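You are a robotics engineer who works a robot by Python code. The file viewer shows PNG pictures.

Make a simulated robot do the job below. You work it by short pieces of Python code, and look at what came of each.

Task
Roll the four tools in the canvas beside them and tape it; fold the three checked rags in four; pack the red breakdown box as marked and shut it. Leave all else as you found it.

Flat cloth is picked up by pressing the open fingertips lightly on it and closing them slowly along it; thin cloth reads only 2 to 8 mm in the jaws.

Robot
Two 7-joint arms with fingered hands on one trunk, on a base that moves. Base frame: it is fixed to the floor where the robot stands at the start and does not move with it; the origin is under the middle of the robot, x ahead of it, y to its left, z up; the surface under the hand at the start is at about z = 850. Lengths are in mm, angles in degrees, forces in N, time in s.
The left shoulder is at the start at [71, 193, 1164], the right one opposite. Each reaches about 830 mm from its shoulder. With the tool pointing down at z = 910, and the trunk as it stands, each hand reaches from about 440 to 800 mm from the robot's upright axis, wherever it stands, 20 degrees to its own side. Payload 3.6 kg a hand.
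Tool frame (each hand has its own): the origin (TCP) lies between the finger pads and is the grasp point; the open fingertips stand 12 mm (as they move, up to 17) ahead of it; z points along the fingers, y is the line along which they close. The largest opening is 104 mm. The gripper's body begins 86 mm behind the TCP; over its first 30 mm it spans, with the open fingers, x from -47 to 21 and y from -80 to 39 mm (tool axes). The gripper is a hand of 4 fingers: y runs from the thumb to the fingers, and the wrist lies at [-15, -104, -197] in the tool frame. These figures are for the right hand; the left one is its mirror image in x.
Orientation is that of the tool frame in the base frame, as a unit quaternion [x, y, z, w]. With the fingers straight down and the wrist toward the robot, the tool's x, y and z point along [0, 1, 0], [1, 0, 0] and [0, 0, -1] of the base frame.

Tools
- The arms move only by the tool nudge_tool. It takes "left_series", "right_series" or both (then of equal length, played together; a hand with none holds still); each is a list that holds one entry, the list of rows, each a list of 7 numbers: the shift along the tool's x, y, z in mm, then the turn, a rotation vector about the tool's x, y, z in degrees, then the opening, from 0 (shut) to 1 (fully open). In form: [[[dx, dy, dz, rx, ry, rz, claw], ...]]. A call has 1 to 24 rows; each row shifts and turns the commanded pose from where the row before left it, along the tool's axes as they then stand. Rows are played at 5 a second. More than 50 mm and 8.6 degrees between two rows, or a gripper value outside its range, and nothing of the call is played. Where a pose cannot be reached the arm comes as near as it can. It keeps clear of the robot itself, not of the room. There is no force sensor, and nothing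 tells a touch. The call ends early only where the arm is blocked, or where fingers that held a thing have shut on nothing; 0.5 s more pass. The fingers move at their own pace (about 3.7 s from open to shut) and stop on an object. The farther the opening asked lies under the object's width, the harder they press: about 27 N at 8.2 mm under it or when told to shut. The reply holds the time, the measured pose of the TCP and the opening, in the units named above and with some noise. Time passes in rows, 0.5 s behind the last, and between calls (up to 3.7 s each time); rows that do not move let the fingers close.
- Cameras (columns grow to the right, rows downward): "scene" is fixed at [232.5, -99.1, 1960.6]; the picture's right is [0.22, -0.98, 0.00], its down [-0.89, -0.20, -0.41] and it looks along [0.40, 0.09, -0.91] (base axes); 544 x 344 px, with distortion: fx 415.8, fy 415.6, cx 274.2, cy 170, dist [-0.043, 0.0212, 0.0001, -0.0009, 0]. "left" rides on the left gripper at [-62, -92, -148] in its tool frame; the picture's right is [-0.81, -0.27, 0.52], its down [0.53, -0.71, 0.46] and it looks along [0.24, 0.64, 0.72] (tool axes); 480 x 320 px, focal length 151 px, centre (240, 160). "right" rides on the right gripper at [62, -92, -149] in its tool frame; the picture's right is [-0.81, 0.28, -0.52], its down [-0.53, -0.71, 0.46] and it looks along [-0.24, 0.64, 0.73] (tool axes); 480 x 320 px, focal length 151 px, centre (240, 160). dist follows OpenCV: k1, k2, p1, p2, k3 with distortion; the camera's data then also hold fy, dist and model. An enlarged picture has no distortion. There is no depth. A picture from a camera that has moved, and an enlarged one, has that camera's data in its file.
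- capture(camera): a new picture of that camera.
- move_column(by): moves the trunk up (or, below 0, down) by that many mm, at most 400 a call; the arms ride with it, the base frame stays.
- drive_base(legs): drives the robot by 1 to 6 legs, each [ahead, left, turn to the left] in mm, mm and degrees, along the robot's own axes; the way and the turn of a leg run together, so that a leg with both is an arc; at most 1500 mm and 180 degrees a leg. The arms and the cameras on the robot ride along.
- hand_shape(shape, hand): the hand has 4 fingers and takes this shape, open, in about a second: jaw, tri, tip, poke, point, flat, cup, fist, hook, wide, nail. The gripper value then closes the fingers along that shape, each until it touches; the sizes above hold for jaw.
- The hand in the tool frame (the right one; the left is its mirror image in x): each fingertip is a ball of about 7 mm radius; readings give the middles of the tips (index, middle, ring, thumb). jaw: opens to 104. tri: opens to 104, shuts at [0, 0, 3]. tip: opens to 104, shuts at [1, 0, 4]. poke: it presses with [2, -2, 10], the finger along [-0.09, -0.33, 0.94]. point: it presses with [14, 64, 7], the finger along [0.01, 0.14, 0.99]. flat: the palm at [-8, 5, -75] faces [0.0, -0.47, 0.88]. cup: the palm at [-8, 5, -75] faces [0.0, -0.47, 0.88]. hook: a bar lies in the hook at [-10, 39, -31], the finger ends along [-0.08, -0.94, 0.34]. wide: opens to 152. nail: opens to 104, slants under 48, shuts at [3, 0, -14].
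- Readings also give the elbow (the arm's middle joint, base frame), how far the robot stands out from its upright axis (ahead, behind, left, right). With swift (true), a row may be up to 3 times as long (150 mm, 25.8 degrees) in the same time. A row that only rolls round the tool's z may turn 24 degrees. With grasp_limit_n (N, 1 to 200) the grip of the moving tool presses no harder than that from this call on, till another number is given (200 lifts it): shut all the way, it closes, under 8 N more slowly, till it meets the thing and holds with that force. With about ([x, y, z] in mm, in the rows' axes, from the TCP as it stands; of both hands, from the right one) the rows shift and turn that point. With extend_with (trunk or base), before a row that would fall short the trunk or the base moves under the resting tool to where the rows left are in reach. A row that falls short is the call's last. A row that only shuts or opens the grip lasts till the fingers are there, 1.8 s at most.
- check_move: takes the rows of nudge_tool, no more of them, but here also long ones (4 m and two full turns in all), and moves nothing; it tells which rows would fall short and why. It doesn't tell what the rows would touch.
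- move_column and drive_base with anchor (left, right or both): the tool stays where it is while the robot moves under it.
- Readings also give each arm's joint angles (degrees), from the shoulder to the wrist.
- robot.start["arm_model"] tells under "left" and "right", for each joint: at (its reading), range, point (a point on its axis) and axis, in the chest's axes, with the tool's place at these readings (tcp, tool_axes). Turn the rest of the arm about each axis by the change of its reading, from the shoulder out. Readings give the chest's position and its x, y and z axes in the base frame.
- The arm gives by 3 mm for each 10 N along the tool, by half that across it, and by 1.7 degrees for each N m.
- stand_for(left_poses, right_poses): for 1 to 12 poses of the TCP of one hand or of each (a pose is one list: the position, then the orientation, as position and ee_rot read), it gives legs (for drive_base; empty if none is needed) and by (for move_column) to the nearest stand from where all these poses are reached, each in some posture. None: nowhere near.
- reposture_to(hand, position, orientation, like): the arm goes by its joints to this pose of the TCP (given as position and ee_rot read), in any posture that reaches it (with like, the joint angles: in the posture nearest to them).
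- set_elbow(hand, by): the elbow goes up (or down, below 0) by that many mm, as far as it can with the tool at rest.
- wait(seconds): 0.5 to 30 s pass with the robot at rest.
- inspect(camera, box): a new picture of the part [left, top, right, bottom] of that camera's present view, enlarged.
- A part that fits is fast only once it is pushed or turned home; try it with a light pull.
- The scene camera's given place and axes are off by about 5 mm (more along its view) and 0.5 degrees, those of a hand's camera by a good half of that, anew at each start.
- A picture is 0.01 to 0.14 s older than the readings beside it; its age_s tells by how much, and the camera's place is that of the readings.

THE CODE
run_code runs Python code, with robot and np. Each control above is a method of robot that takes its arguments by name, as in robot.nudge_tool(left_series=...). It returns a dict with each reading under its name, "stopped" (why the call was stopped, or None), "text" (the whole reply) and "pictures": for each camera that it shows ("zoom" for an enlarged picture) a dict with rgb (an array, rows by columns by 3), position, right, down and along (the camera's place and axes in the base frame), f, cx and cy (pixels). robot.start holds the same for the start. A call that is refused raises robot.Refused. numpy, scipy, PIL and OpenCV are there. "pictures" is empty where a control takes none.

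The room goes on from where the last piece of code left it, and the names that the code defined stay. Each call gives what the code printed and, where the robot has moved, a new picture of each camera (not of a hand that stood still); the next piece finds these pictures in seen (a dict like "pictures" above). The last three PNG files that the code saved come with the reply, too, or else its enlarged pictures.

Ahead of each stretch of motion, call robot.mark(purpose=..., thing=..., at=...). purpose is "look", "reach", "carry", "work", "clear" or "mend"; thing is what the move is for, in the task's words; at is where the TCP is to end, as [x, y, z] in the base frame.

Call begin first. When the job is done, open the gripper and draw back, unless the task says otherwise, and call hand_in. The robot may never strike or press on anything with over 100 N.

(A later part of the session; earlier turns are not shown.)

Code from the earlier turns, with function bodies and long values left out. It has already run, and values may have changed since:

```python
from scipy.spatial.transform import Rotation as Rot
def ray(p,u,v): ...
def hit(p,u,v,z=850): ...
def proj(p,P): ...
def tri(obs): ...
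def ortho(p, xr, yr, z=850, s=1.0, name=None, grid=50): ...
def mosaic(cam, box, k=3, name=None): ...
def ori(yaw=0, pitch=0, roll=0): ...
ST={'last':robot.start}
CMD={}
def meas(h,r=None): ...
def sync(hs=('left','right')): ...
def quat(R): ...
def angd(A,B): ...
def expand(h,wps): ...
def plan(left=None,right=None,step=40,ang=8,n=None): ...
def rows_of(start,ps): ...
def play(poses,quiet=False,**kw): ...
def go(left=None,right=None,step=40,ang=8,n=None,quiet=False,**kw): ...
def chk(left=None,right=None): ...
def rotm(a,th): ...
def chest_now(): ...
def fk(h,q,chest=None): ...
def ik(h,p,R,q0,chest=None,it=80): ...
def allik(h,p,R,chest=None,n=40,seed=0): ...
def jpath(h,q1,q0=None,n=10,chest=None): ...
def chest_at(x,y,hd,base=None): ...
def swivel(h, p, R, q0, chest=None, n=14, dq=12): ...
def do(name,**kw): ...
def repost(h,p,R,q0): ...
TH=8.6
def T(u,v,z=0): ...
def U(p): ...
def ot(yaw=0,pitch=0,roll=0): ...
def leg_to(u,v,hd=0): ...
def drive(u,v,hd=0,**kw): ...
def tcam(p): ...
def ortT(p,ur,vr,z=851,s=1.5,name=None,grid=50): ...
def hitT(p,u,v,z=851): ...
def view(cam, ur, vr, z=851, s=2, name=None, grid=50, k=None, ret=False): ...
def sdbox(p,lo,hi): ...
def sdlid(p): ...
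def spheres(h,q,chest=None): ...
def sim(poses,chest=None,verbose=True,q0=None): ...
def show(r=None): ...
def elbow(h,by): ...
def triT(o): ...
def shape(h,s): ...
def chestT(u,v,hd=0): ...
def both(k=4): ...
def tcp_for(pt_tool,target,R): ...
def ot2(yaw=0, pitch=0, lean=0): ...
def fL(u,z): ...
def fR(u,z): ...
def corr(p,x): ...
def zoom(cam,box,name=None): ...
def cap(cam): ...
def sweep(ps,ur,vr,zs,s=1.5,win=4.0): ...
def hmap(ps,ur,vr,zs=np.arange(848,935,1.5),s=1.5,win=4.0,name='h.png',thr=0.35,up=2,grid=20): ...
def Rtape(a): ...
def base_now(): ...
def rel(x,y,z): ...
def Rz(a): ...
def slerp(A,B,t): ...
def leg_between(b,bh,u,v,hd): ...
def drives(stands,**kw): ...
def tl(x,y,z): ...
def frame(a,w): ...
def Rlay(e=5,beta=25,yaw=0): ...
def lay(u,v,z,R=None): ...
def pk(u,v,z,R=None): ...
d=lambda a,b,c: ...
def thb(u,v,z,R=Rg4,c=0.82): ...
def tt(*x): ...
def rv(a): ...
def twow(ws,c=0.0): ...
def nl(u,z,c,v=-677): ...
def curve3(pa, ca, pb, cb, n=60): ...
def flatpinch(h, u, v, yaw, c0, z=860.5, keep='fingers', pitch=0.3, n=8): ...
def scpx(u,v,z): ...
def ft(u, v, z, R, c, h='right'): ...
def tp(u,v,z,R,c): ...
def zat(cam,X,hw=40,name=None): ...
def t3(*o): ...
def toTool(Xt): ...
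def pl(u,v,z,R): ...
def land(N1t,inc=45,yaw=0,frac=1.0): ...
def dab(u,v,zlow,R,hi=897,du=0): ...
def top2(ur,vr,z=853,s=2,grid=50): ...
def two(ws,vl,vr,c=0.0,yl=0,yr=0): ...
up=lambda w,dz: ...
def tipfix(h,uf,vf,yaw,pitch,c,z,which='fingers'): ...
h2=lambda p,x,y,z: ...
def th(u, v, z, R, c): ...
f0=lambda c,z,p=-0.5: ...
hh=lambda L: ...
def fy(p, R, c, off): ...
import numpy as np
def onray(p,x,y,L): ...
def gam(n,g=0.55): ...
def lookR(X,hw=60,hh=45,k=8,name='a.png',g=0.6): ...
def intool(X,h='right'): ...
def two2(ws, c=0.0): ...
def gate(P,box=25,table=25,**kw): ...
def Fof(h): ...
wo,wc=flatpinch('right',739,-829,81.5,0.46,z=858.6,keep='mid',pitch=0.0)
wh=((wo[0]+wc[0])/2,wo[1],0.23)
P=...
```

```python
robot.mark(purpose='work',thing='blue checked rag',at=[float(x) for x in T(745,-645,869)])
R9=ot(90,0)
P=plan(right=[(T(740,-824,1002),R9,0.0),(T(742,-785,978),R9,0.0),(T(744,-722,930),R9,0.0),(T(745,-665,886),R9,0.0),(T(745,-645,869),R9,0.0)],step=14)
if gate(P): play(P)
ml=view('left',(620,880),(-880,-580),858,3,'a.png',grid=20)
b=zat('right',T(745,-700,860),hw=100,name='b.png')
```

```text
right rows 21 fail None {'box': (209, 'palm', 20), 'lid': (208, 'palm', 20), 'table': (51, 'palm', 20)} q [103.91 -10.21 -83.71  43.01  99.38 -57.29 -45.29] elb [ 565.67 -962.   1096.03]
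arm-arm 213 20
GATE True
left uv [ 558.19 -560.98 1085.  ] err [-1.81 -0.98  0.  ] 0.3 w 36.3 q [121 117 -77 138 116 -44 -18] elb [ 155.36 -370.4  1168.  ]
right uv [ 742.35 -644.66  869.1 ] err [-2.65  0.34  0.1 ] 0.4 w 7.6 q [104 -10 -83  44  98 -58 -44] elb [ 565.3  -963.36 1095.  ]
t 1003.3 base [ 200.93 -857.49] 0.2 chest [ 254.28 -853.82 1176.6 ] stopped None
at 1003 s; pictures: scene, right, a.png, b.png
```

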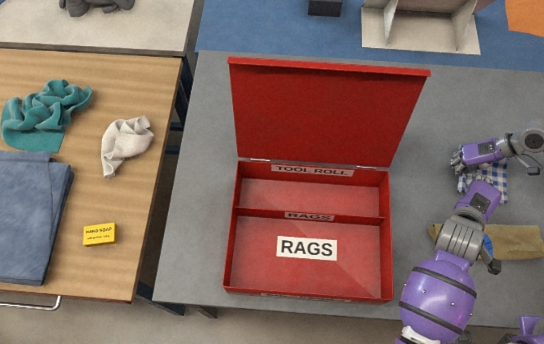

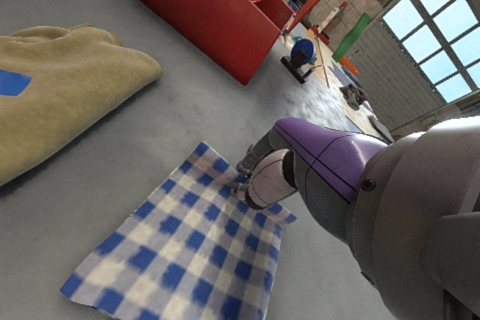

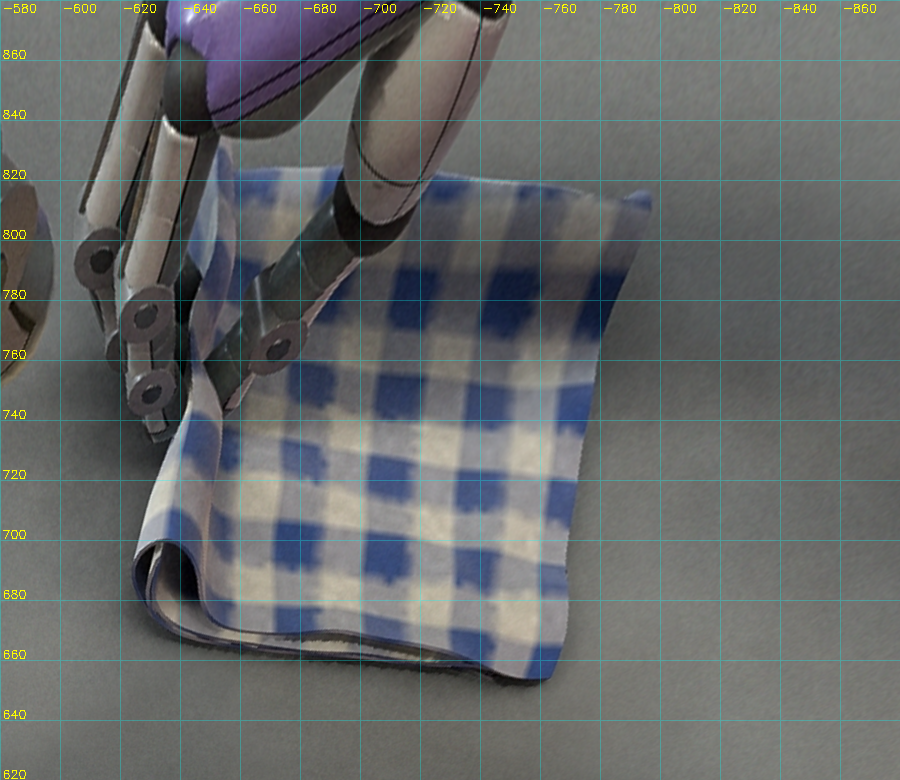

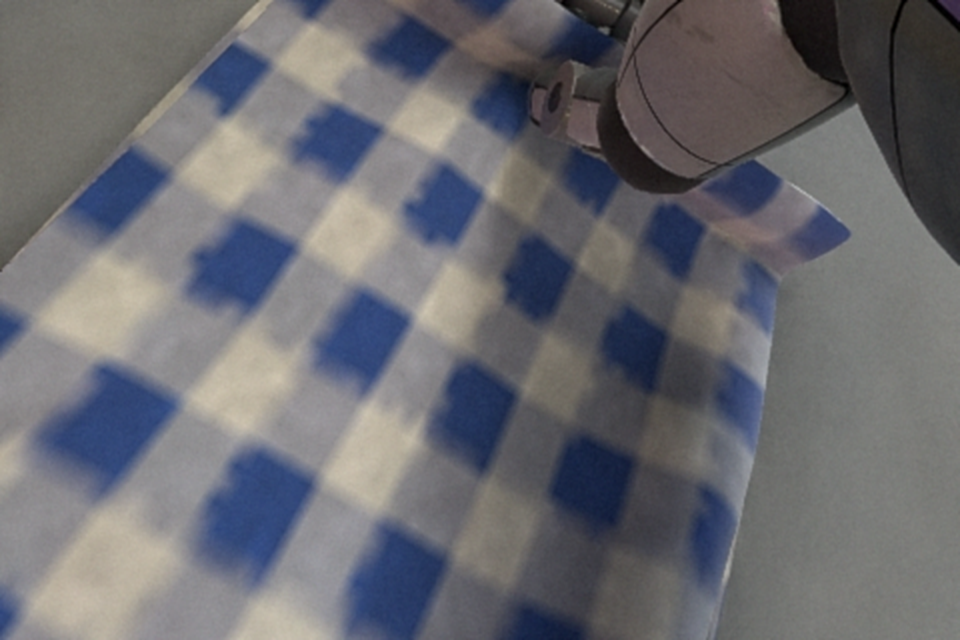

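```python
robot.mark(purpose='clear',thing='blue checked rag',at=[float(x) for x in T(730,-660,960)])
P=plan(right=[(T(745,-628,871),R9,0.33),(T(745,-613,880),R9,0.38),(T(740,-615,915),ot(85,2),0.38),(T(700,-700,985),ot(50,10),0.38)],n=[6,2,2,5])
if gate(P): play(P)
ml=view('left',(620,880),(-860,-560),860,3,'a.png',grid=20)
b=zat('right',T(745,-700,860),hw=80,name='b.png')
```

```text
right rows 15 fail None {'box': (178, 'palm', 7), 'lid': (177, 'palm', 7), 'table': (51, 'palm', 0)} q [119.81  15.44 -92.85 102.72  56.82 -52.19  50.05] elb [  580.79 -1100.77  1174.25]
arm-arm 155 12
GATE True
left uv [ 558.09 -560.96 1085.1 ] err [-1.91 -0.96  0.1 ] 0.2 w 36.3 q [121 117 -77 138 116 -44 -18] elb [ 155.36 -370.4  1168.  ]
right uv [ 697.58 -700.59  985.2 ] err [-2.42 -0.59  0.2 ] 0.4 w 38.4 q [120  16 -93 104  56 -52  51] elb [  580.86 -1101.24  1175.  ]
t 1006.8 base [ 200.93 -857.49] 0.2 chest [ 254.28 -853.82 1176.5 ] stopped None
at 1007 s; pictures: scene, right, a.png, b.png
```

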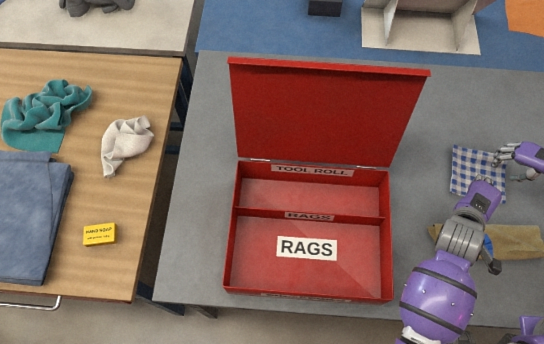

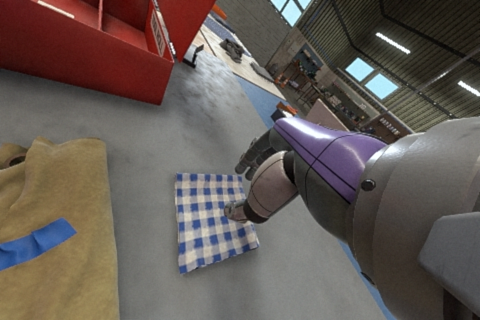

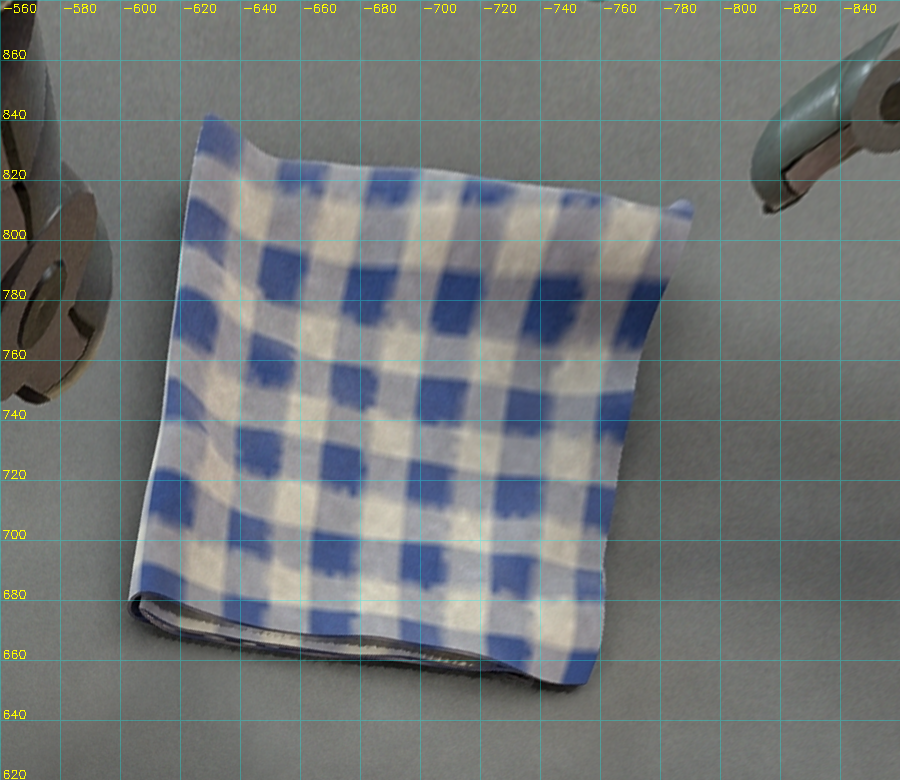

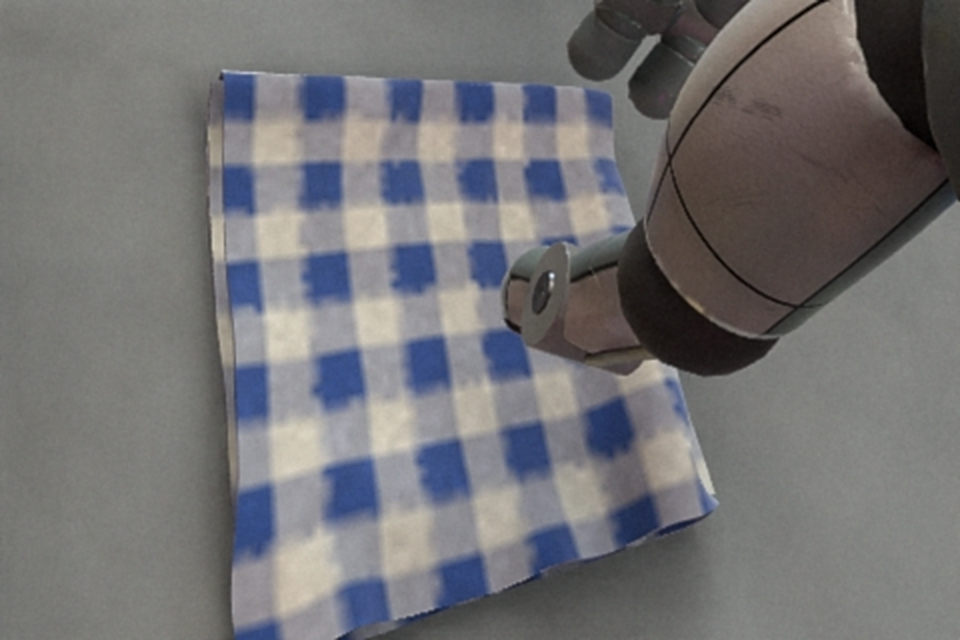

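```python
def simfrom(base,left=None,right=None,step=35,ang=8):
    # hands ride with the base to 'base', then follow the waypoints
    b=ST['last']['robot x, y, heading'];nb=T(base[0],base[1]);dh=base[2]+TH-b[2]
    Rz=Rot.from_euler('z',dh,degrees=True).as_matrix();sv={h:list(CMD[h]) for h in CMD}
    for h in CMD: CMD[h]=[Rz@(sv[h][0]-[b[0],b[1],0])+[nb[0],nb[1],0],Rz@sv[h][1],sv[h][2]]
    try:
        P=plan(left=left,right=right,step=step,ang=ang);r=sim(P,chest=chestT(*base))
    finally:
        for h in sv: CMD[h]=sv[h]
    return r
for base in [(90,-1130,0),(60,-1130,0),(110,-1080,0)]:
    print(base)
    simfrom(base,left=[(T(500,-1050,1000),ot(-80,5),0.35),(T(503,-1110,863),ot(-90,0),0.3),(T(503,-1060,1060),ot(-90,0),0.3)],right=[(T(700,-1230,985),ot(72,5),0.35),(T(716,-1222,863),ot(78,0),0.3),(T(680,-1260,1060),ot(80,0),0.3)])
```

```text
(90, -1130, 0)
left rows 19 fail None {'box': (269, 'elbow', 5), 'lid': (405, 'elbow', 10), 'table': (45, 'palm', 12)} q [122.34  50.83 -77.66 115.91 114.21 -68.79 -24.66] elb [ 379.86 -710.47 1189.01]
right rows 19 fail None {'box': (583, 'palm', 0), 'lid': (582, 'palm', 0), 'table': (45, 'palm', 12)} q [124.72  38.2  -83.8   69.77 118.76 -76.31 -48.72] elb [  421.52 -1489.74  1199.96]
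arm-arm 163 0
(60, -1130, 0)
left rows 20 fail None {'box': (277, 'elbow', 6), 'lid': (427, 'elbow', 11), 'table': (45, 'palm', 13)} q [122.15  47.89 -78.24 108.72 114.79 -70.23 -29.04] elb [ 361.14 -722.07 1188.78]
right rows 20 fail None {'box': (580, 'palm', 0), 'lid': (583, 'palm', 0), 'table': (45, 'palm', 13)} q [124.2   31.83 -82.59  57.03 118.48 -79.67 -54.38] elb [  408.91 -1459.6   1199.98]
arm-arm 163 0
(110, -1080, 0)
left rows 21 fail None {'box': (228, 'elbow', 6), 'lid': (357, 'elbow', 11), 'table': (45, 'palm', 14)} q [122.13  43.69 -76.89 118.93 108.94 -66.36 -14.12] elb [ 425.85 -689.4  1190.38]
right rows 21 fail None {'box': (532, 'palm', 0), 'lid': (529, 'palm', 0), 'table': (45, 'palm', 14)} q [124.99  46.22 -84.02  74.5  120.38 -78.15 -51.45] elb [  415.19 -1474.75  1197.99]
arm-arm 162 0
at 1007 s; pictures: none, as the robot has not moved
```

```python
robot.mark(purpose='reach',thing='green and orange checked rags',at=[float(x) for x in T(690,-1240,1000)])
drive(105,-1110,0)
P=plan(left=[(T(495,-1010,1010),ot(-72,8),0.35)],right=[(T(690,-1245,1000),ot(68,6),0.35)],step=35)
if gate(P): play(P)
ml=view('left',(390,620),(-1320,-1060),858,3.5,'a.png',grid=20)
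mr=view('right',(590,850),(-1290,-1010),858,3.5,'b.png',grid=20)
ml2=view('left',(590,850),(-1290,-1010),858,3.5,'c.png',grid=20)
```

```text
leg [ -96.38 -252.34   -0.2 ]
left uv [ 462.76 -812.84 1085.4 ] err [0. 0. 0.] 0.0 w 36.3 q [121 117 -77 138 116 -44 -17] elb [  60.96 -620.09 1168.  ]
right uv [ 602.63 -951.92  985.5 ] err [0. 0. 0.] 0.0 w 38.4 q [120  15 -93 103  57 -52  50] elb [  484.33 -1351.62  1176.  ]
t 1009.4 base [  106.03 -1103.87] -0.2 chest [  158.5  -1105.33  1176.5 ] stopped None
base uv [  106.03 -1103.87     0.  ] -0.1999999999999993
left rows 9 fail None {'box': (249, 'elbow', 7), 'lid': (412, 'elbow', 8), 'table': (193, 'palm', 8)} q [113.7   67.9  -79.75 132.64  99.51 -50.97  -9.36] elb [ 319.97 -634.41 1161.47]
right rows 9 fail None {'box': (562, 'palm', 0), 'lid': (560, 'palm', 0), 'table': (171, 'palm', 0)} q [117.89  47.97 -86.1   83.69 114.75 -58.09 -38.92] elb [  406.78 -1510.11  1167.27]
arm-arm 167 0
GATE True
left uv [  494.92 -1008.75  1009.4 ] err [-0.08  1.25 -0.6 ] 0.1 w 36.3 q [114  68 -80 133 100 -51  -9] elb [ 321.04 -633.12 1161.  ]
right uv [  690.28 -1243.71   999.6 ] err [ 0.28  1.29 -0.4 ] 0.3 w 36.8 q [116  48 -83  84 113 -60 -38] elb [  408.09 -1507.98  1161.  ]
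t 1011.7 base [  106.18 -1103.49] -0.2 chest [  159.15 -1103.71  1176.  ] stopped None
at 1012 s; pictures: scene, right, left, a.png, b.png, c.png
```

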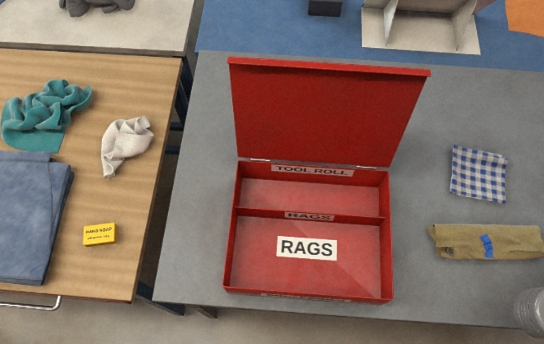

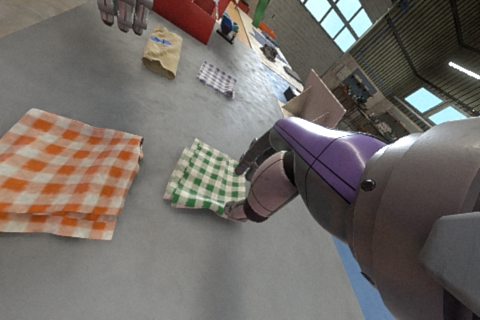

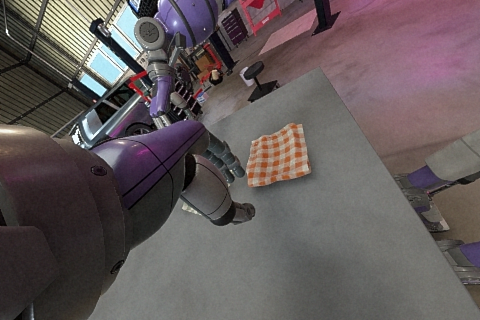

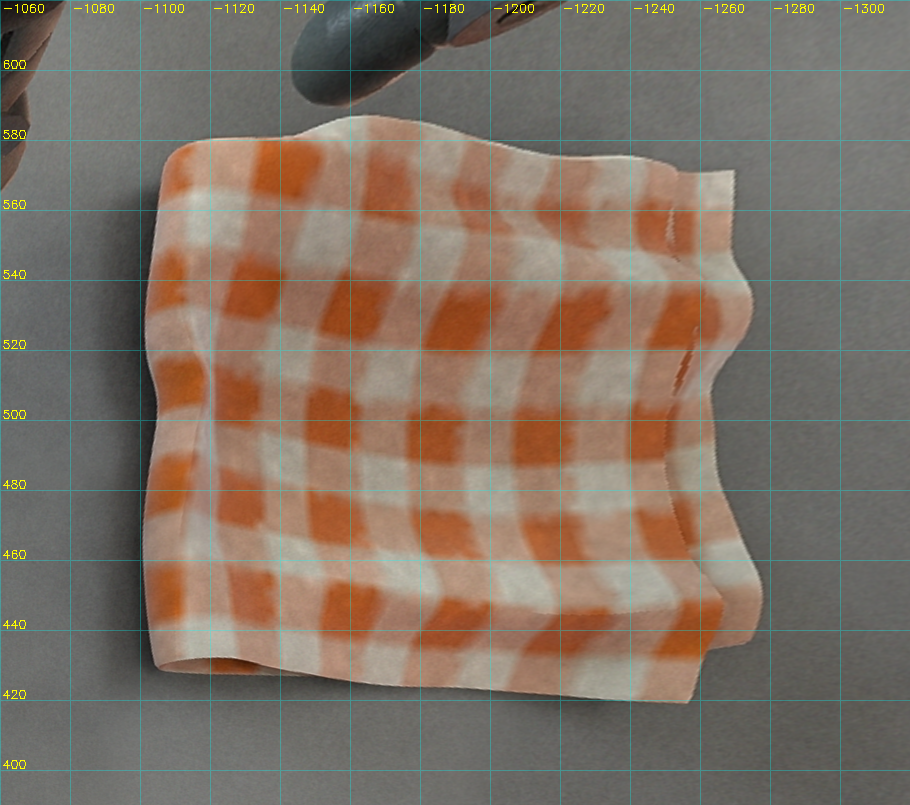

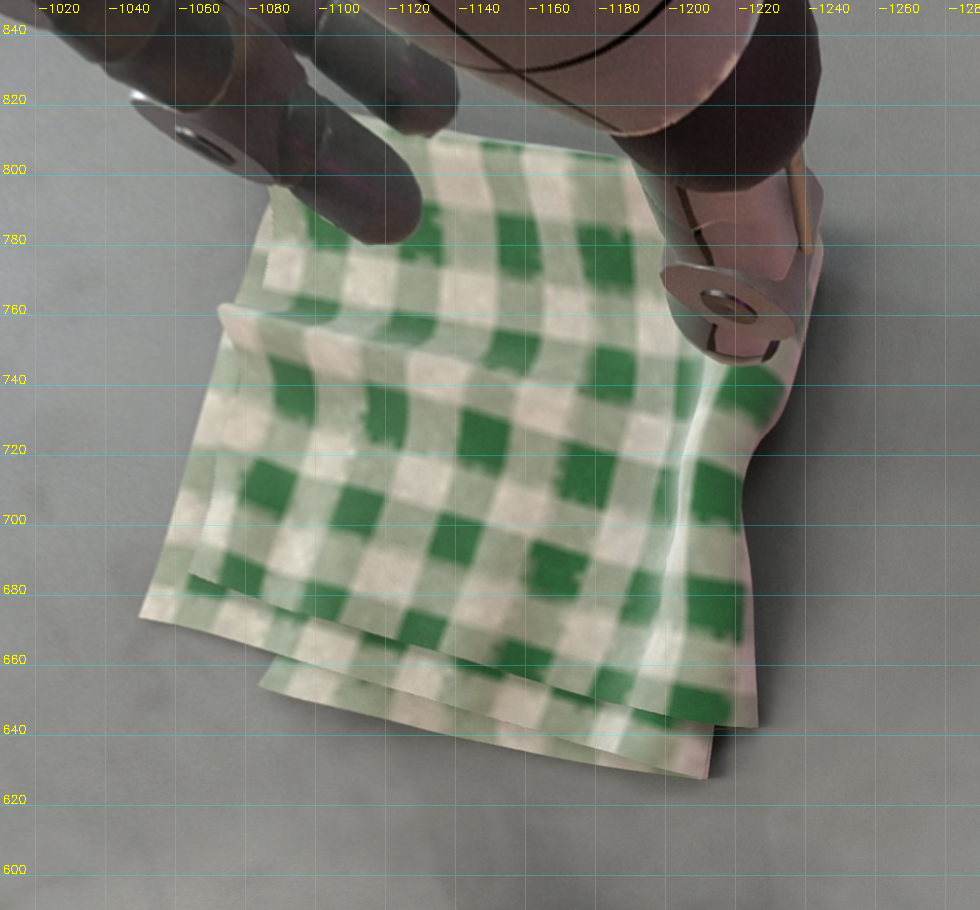

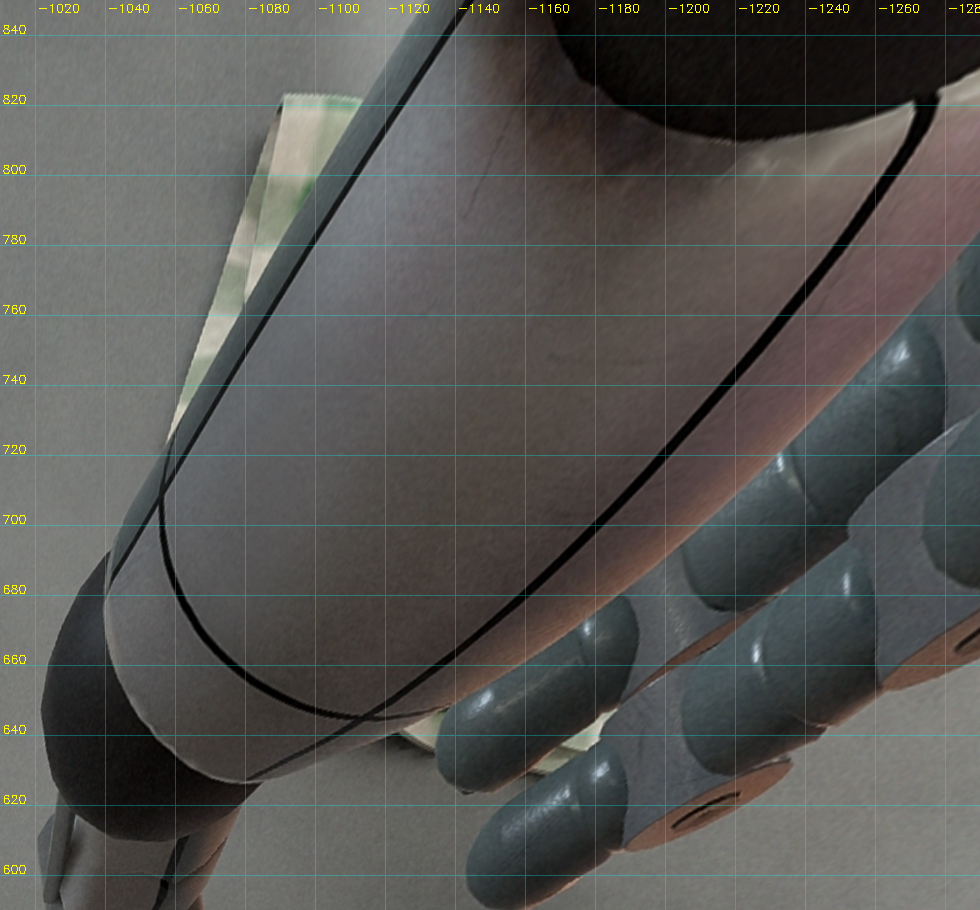

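```python
mr2=view('right',(390,620),(-1320,-1060),858,3.5,'a.png',grid=20)
b=zat('left',T(440,-1220,860),hw=30,name='b.png')
c=zat('right',T(690,-1090,858),hw=35,name='c.png')
```

```text
at 1012 s; pictures: a.png, b.png, c.png
```

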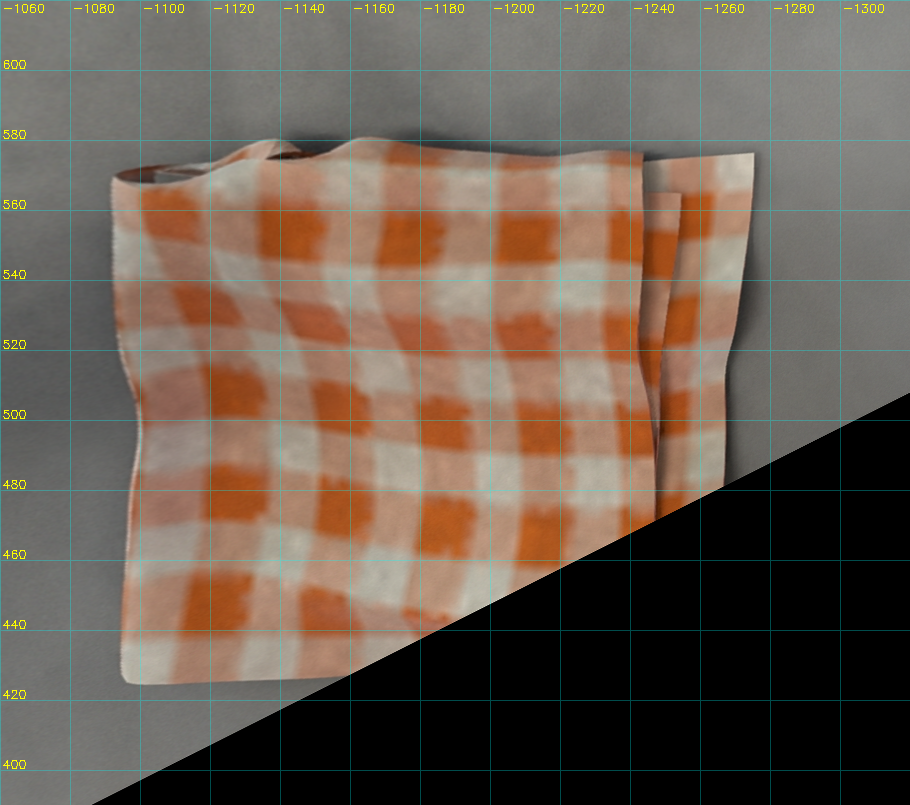

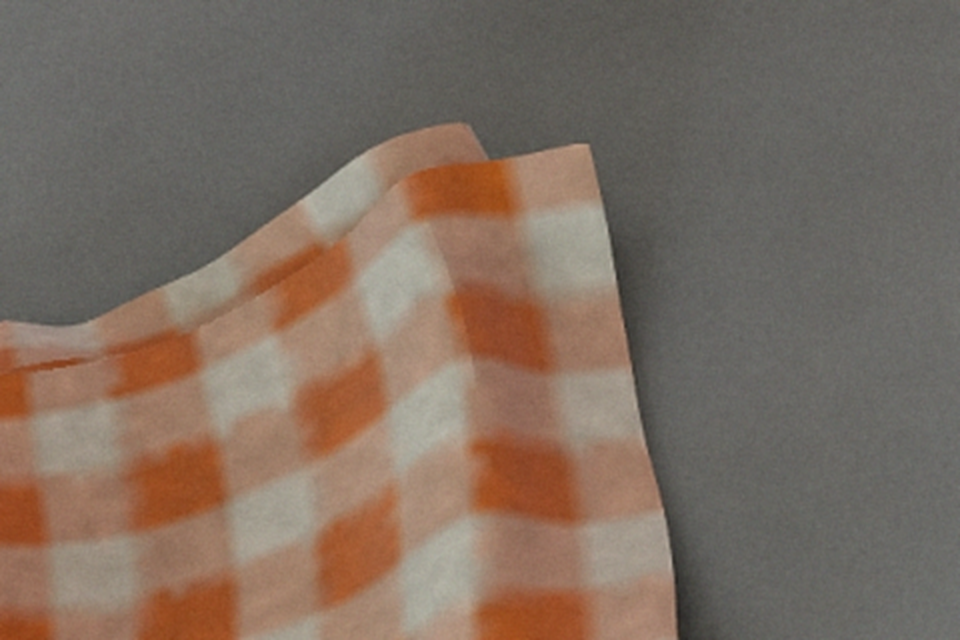

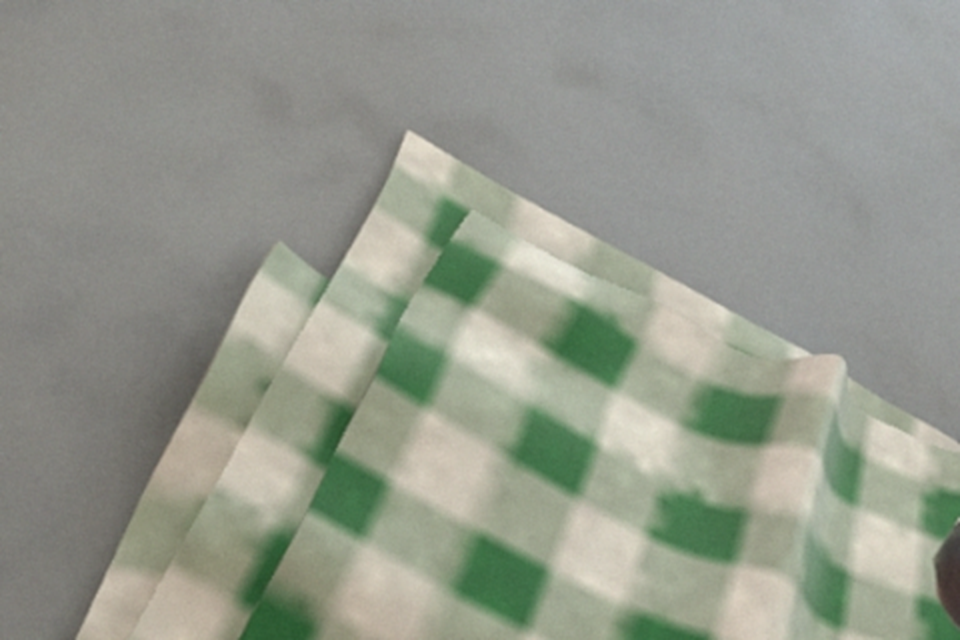

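```python
ml0,mr0,mr20=ml,mr,mr2
P=plan(left=[(T(497,-1090,915),ot(-90,18),0.33)],right=[(T(712,-1218,915),ot(79,0),0.36)],step=22)
if gate(P): play(P)
ml=view('left',(410,600),(-1200,-1070),868,5,'a.png',grid=10)
mr=view('right',(610,830),(-1270,-1130),868,4.5,'b.png',grid=10)
```

```text
left rows 6 fail None {'box': (246, 'elbow', 2), 'lid': (382, 'elbow', 5), 'table': (98, 'palm', 5)} q [ 97.5   53.57 -84.33 120.45 105.26 -38.31 -39.53] elb [ 372.72 -677.24 1095.29]
right rows 6 fail None {'box': (774, 'palm', 5), 'lid': (771, 'palm', 5), 'table': (97, 'palm', 5)} q [109.86  34.91 -85.2   66.98 113.19 -63.42 -54.85] elb [  446.89 -1450.88  1129.09]
arm-arm 183 5
GATE True
left uv [  496.68 -1088.71   915.1 ] err [-0.32  1.29  0.1 ] 0.3 w 34.6 q [ 97  54 -84 120 106 -38 -40] elb [ 372.06 -676.24 1096.  ]
right uv [  712.68 -1216.65   914.8 ] err [ 0.68  1.35 -0.2 ] 0.3 w 37.0 q [110  34 -85  66 113 -64 -55] elb [  448.46 -1448.35  1129.  ]
t 1013.4 base [  106.2  -1103.39] -0.2 chest [  158.8  -1103.35  1176.4 ] stopped None
at 1013 s; pictures: scene, right, left, a.png, b.png
```

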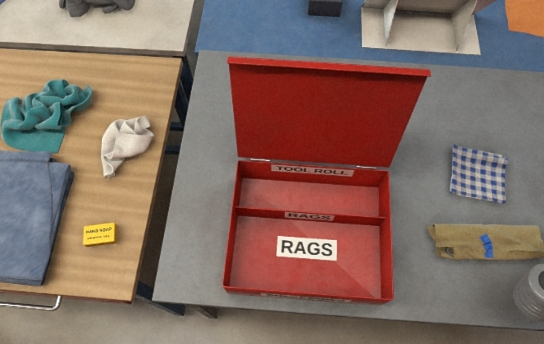

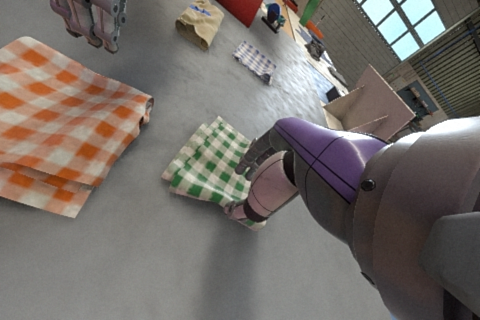

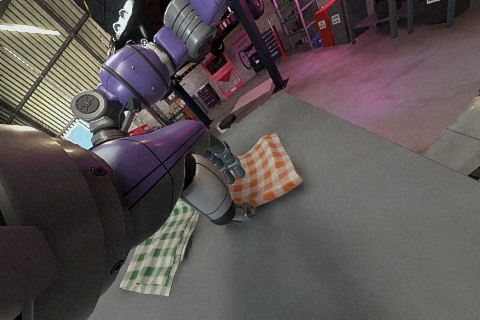

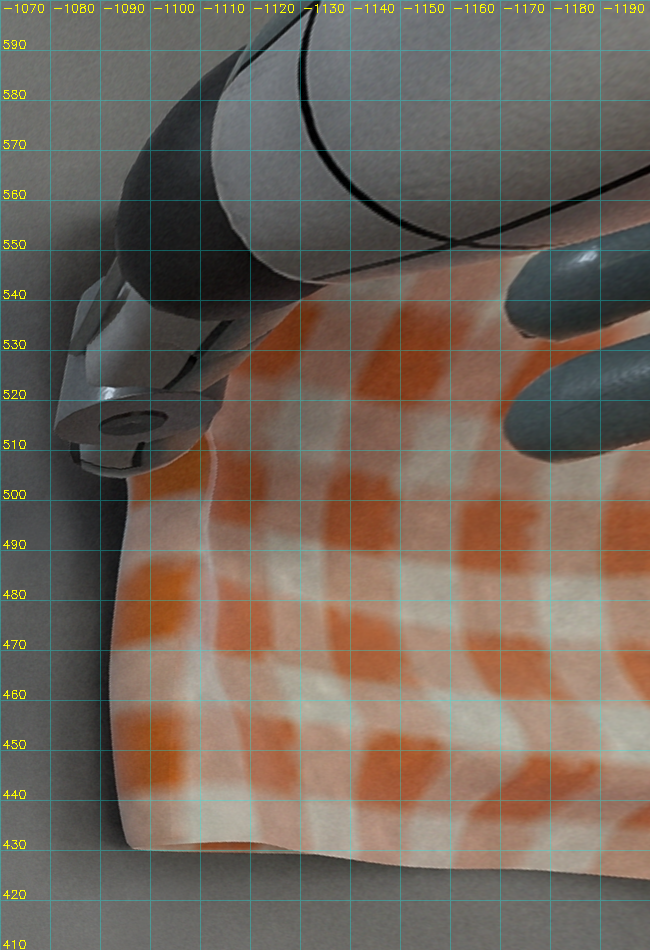

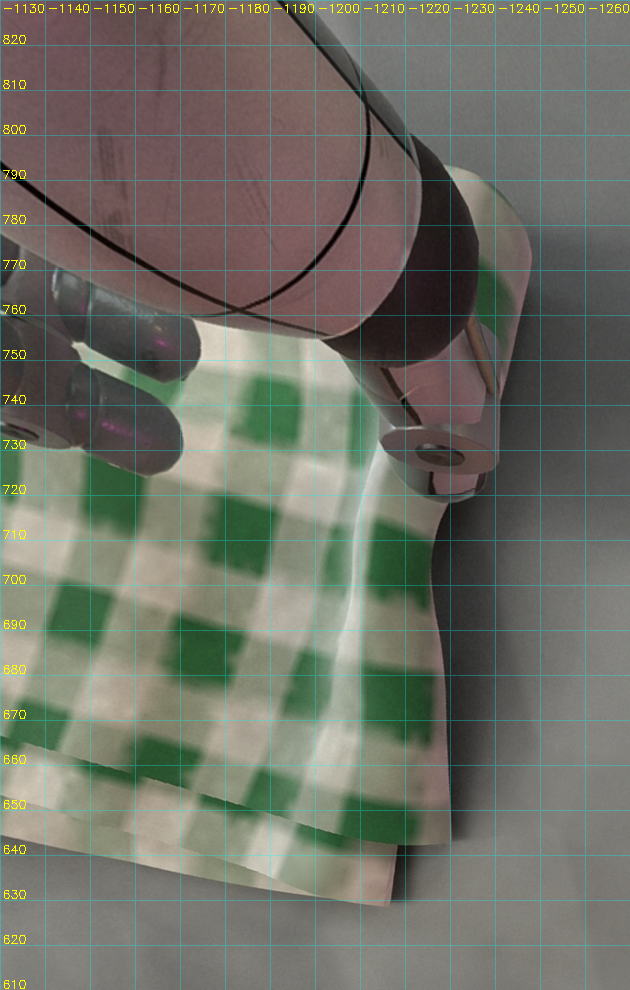

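```python
def o3(*o):
    A=np.zeros((3,3));b=np.zeros(3)
    for p,u,v,z in o:
        c=np.array(p['position']);D=T(u,v,z)-c;D/=np.linalg.norm(D);M=np.eye(3)-np.outer(D,D);A+=M;b+=M@c
    return np.round(U(np.linalg.solve(A,b)),1)
print(U(ml0['position']),U(ml['position']),U(mr0['position']),U(mr['position']))
print('or tube',o3((ml0,482,-1108,858),(ml,480,-1101,868)),o3((ml0,510,-1111,858),(ml,507,-1103,868)))
print('or in',o3((ml0,477,-1128,858),(ml,476,-1119,868),(mr20,478,-1127,858)),o3((ml0,473,-1155,858),(ml,471,-1144,868),(mr20,474,-1158,858)),o3((ml0,507,-1128,858),(mr20,508,-1127,858)))
print('gr tube',o3((mr0,675,-1213,858),(mr,674,-1218,868)),o3((mr0,709,-1214,858),(mr,705,-1219,868)))
print('gr in',o3((mr0,681,-1193,858),(mr,678,-1198,868)),o3((mr0,686,-1168,858),(mr,685,-1176,868)),o3((mr0,714,-1177,858),(mr,711,-1183,868)))
print('gr corner',o3((mr0,642,-1226,858),(mr,642.5,-1230,868)),o3((mr0,627.5,-1212,858),(mr,628.5,-1216.5,868)))
a=zat('right',T(570,-1125,865),hw=28,name='a.png');b=zat('left',T(640,-1215,865),hw=40,name='b.png')
```

```text
[ 401.3  -921.14 1143.22] [ 434.71 -954.47 1026.81] [  595.14 -1320.32  1136.01] [  636.32 -1295.28  1061.75]
or tube [  480.2 -1103.    865.7] [  508.5 -1107.3   863.5]
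or in [  477.8 -1127.7   858.9] [  473.4 -1157.    856.5] [  507.5 -1127.5   858.3]
gr tube [  678.4 -1208.8   845.9] [  708.  -1215.3   859.9]
gr in [  678.6 -1196.6   865.5] [  693.4 -1155.6   835.1] [  718.2 -1172.1   848.8]
gr corner [  643.  -1224.3   851.9] [  627.9 -1210.6   853.9]
at 1013 s; pictures: a.png, b.png
```

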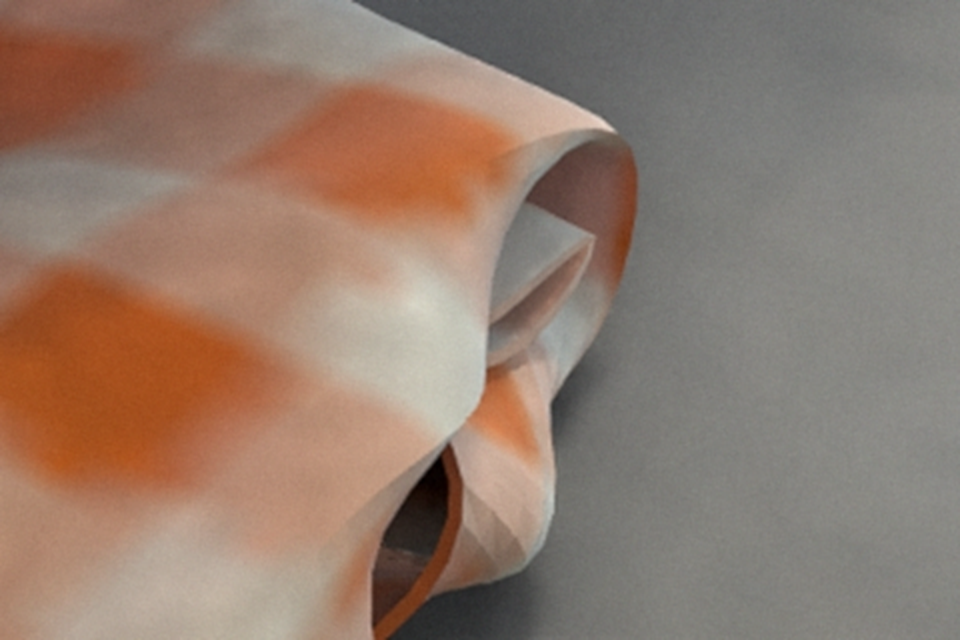

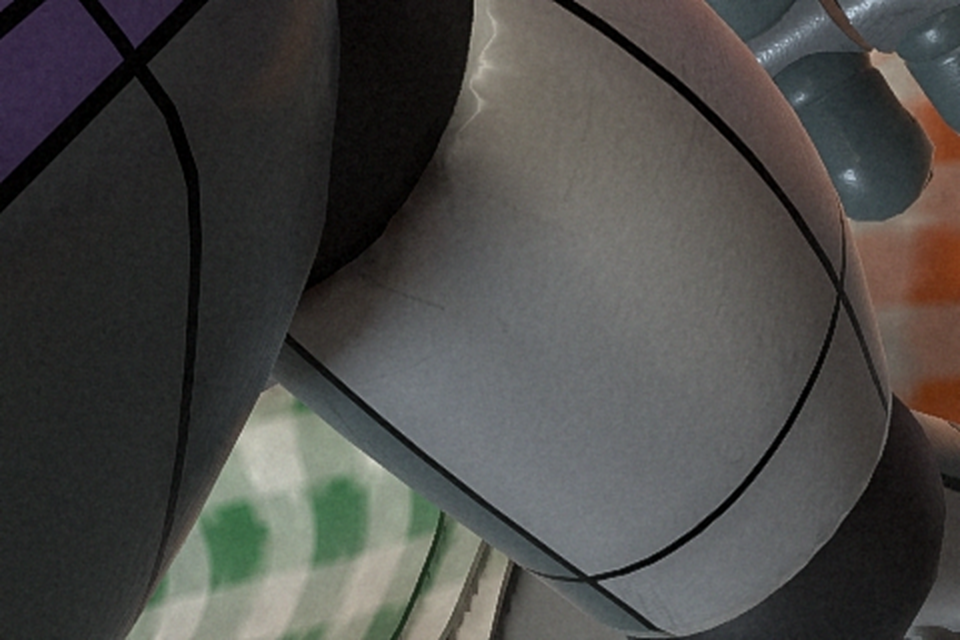

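```python
robot.mark(purpose='reach',thing='green and orange checked rags',at=[float(x) for x in T(710,-1224,865)])
RL=ot(-90,15);RR=ot(79,-3)
Lo=th(497,-1091,859.5,RL,0.3);Lc=th(497,-1096,859.5,RL,0.0)
Ro=th(709,-1234,865,RR,0.44);Rc=th(709.5,-1230,864,RR,0.0)
print(U(Lo[0]),U(Lc[0]),U(Ro[0]),U(Rc[0]))
upz=lambda w,dz:(w[0]+np.array([0,0,dz]),w[1],w[2])
mixw=lambda a,b,t:(a[0]+(b[0]-a[0])*t,a[1],a[2]+(b[2]-a[2])*t)
P=plan(left=[upz(Lo,18),Lo,mixw(Lo,Lc,0.6)],right=[upz(Ro,18),Ro,mixw(Ro,Rc,0.6)],n=[3,3,7])
if gate(P): play(P,grasp_limit_n=18)
print(Fof('left'),Fof('right'))
ml=view('left',(410,600),(-1290,-1070),860,4,'a.png',grid=10)
mr=view('right',(610,830),(-1270,-1030),858,4,'b.png',grid=10)
```

```text
[  497.   -1112.61   868.09] [  497.   -1102.55   864.05] [  714.82 -1204.08   866.11] [  710.96 -1222.51   866.3 ]
left rows 13 fail None {'box': (257, 'elbow', 0), 'lid': (380, 'elbow', 2), 'table': (49, 'palm', 12)} q [ 95.52  48.18 -89.52 116.63  97.   -35.33 -36.26] elb [ 388.35 -697.64 1078.41]
right rows 13 fail None {'box': (757, 'palm', 5), 'lid': (755, 'palm', 2), 'table': (47, 'palm', 5)} q [106.48  31.74 -87.41  63.13 110.78 -60.87 -56.53] elb [  451.63 -1435.18  1111.07]
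arm-arm 169 2
GATE True
left uv [  497.1  -1105.36   865.8 ] err [0.1  1.21 0.14] 0.4 w 11.8 q [ 94  48 -88 116  97 -36 -37] elb [ 386.18 -696.58 1076.  ]
right uv [  712.8  -1213.84   866.2 ] err [ 0.3   1.3  -0.02] 0.3 w 16.8 q [107  31 -88  62 111 -61 -57] elb [  452.83 -1432.82  1113.  ]
t 1016.5 base [  106.2  -1103.39] -0.2 chest [  158.58 -1103.42  1177.4 ] stopped None
[  499.5  -1120.27   865.71] [  718.   -1199.96   861.88]
at 1017 s; pictures: scene, right, left, a.png, b.png
```

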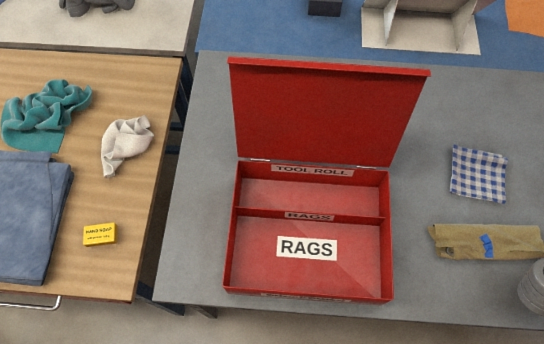

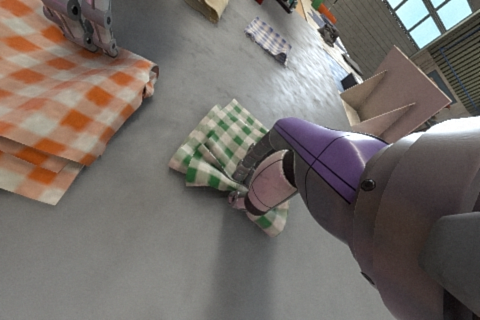

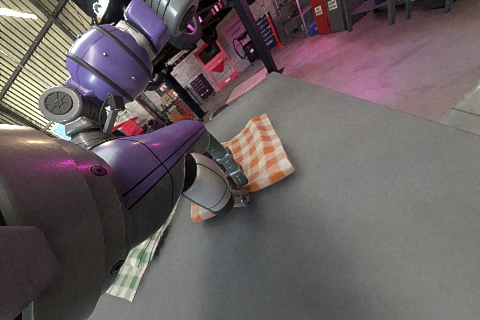

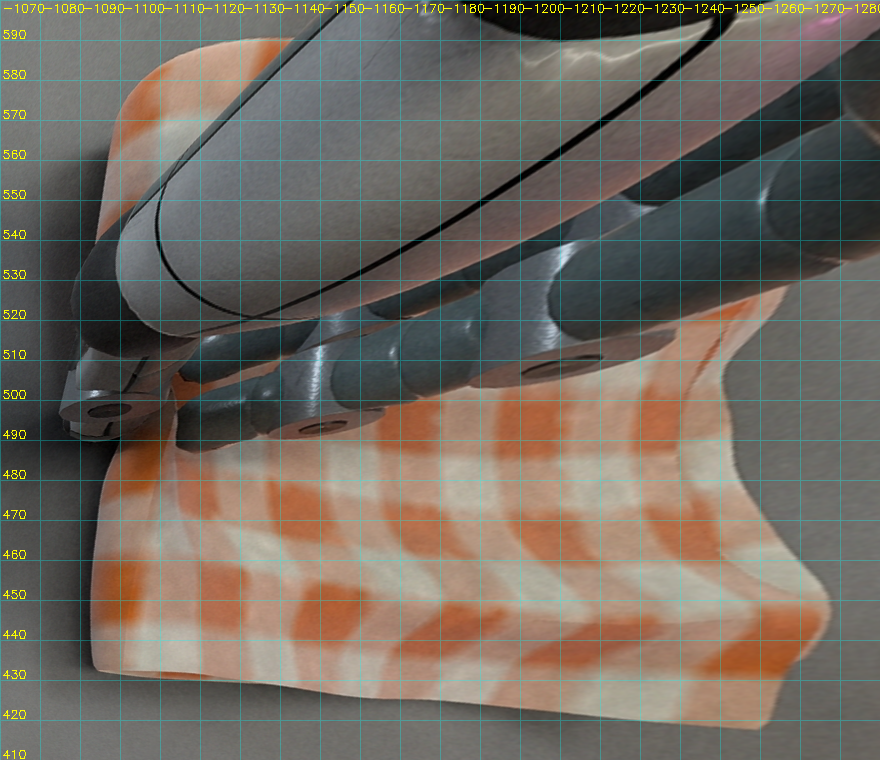

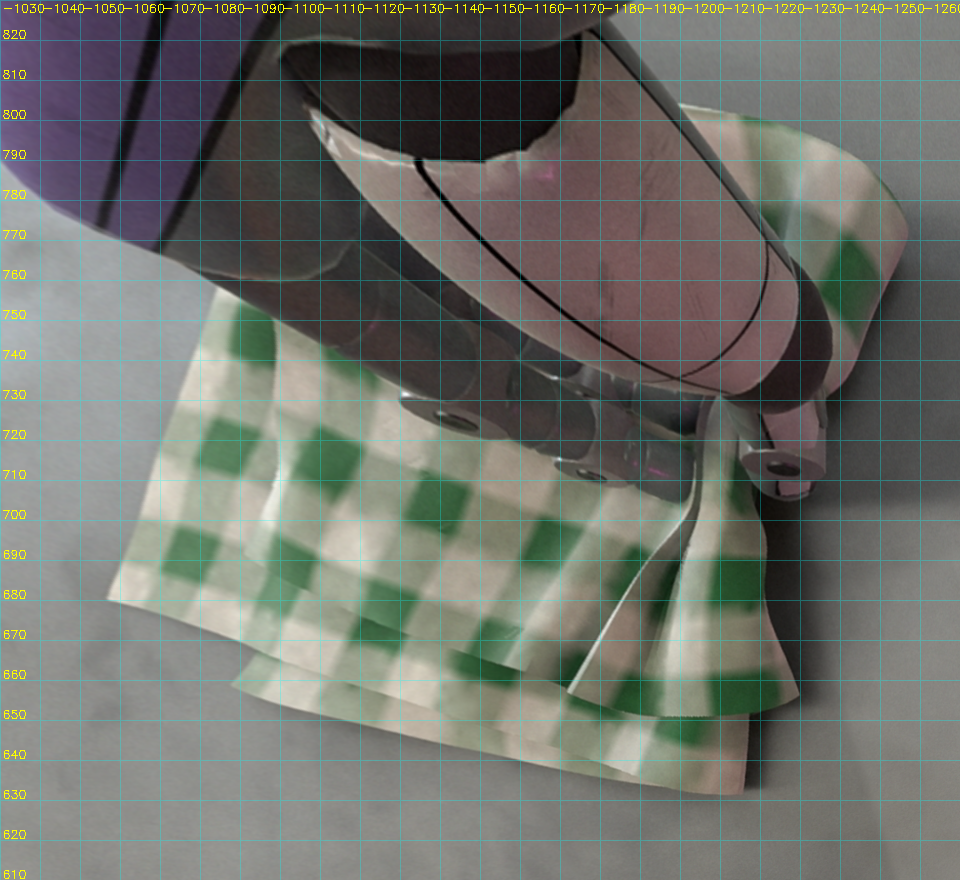

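```python
robot.mark(purpose='mend',thing='green checked rag',at=[float(x) for x in Ro[0]])
Ro2=th(709,-1234,865,RR,0.45)
P=plan(left=[Lc,Lc],right=[Ro2,Ro2],n=[7,1])
if gate(P): play(P,grasp_limit_n=18)
mr=view('right',(610,830),(-1270,-1030),858,4,'b.png',grid=10)
a=zat('right',T(690,-1205,862),hw=35,name='a.png')
```

```text
left rows 8 fail None {'box': (261, 'elbow', 6), 'lid': (382, 'elbow', 7), 'table': (48, 'palm', 7)} q [ 94.16  48.75 -88.43 116.46  97.28 -35.91 -37.44] elb [ 384.42 -695.42 1076.16]
right rows 8 fail None {'box': (756, 'palm', 6), 'lid': (755, 'palm', 6), 'table': (47, 'palm', 0)} q [106.73  29.99 -88.18  62.   110.99 -60.24 -56.03] elb [  455.73 -1426.58  1112.46]
arm-arm 172 6
GATE True
left uv [  497.61 -1101.29   864.5 ] err [0.61 1.25 0.45] 0.4 w 2.9 q [ 94  49 -88 116  98 -36 -39] elb [ 383.51 -694.15 1076.  ]
right uv [  714.75 -1202.3    866.7 ] err [-0.16  1.27  0.62] 0.2 w 48.9 q [107  30 -88  62 111 -61 -56] elb [  456.01 -1425.21  1112.  ]
t 1019.5 base [  106.2  -1103.39] -0.2 chest [  158.57 -1103.52  1177.4 ] stopped None
at 1020 s; pictures: scene, right, left, b.png, a.png
```

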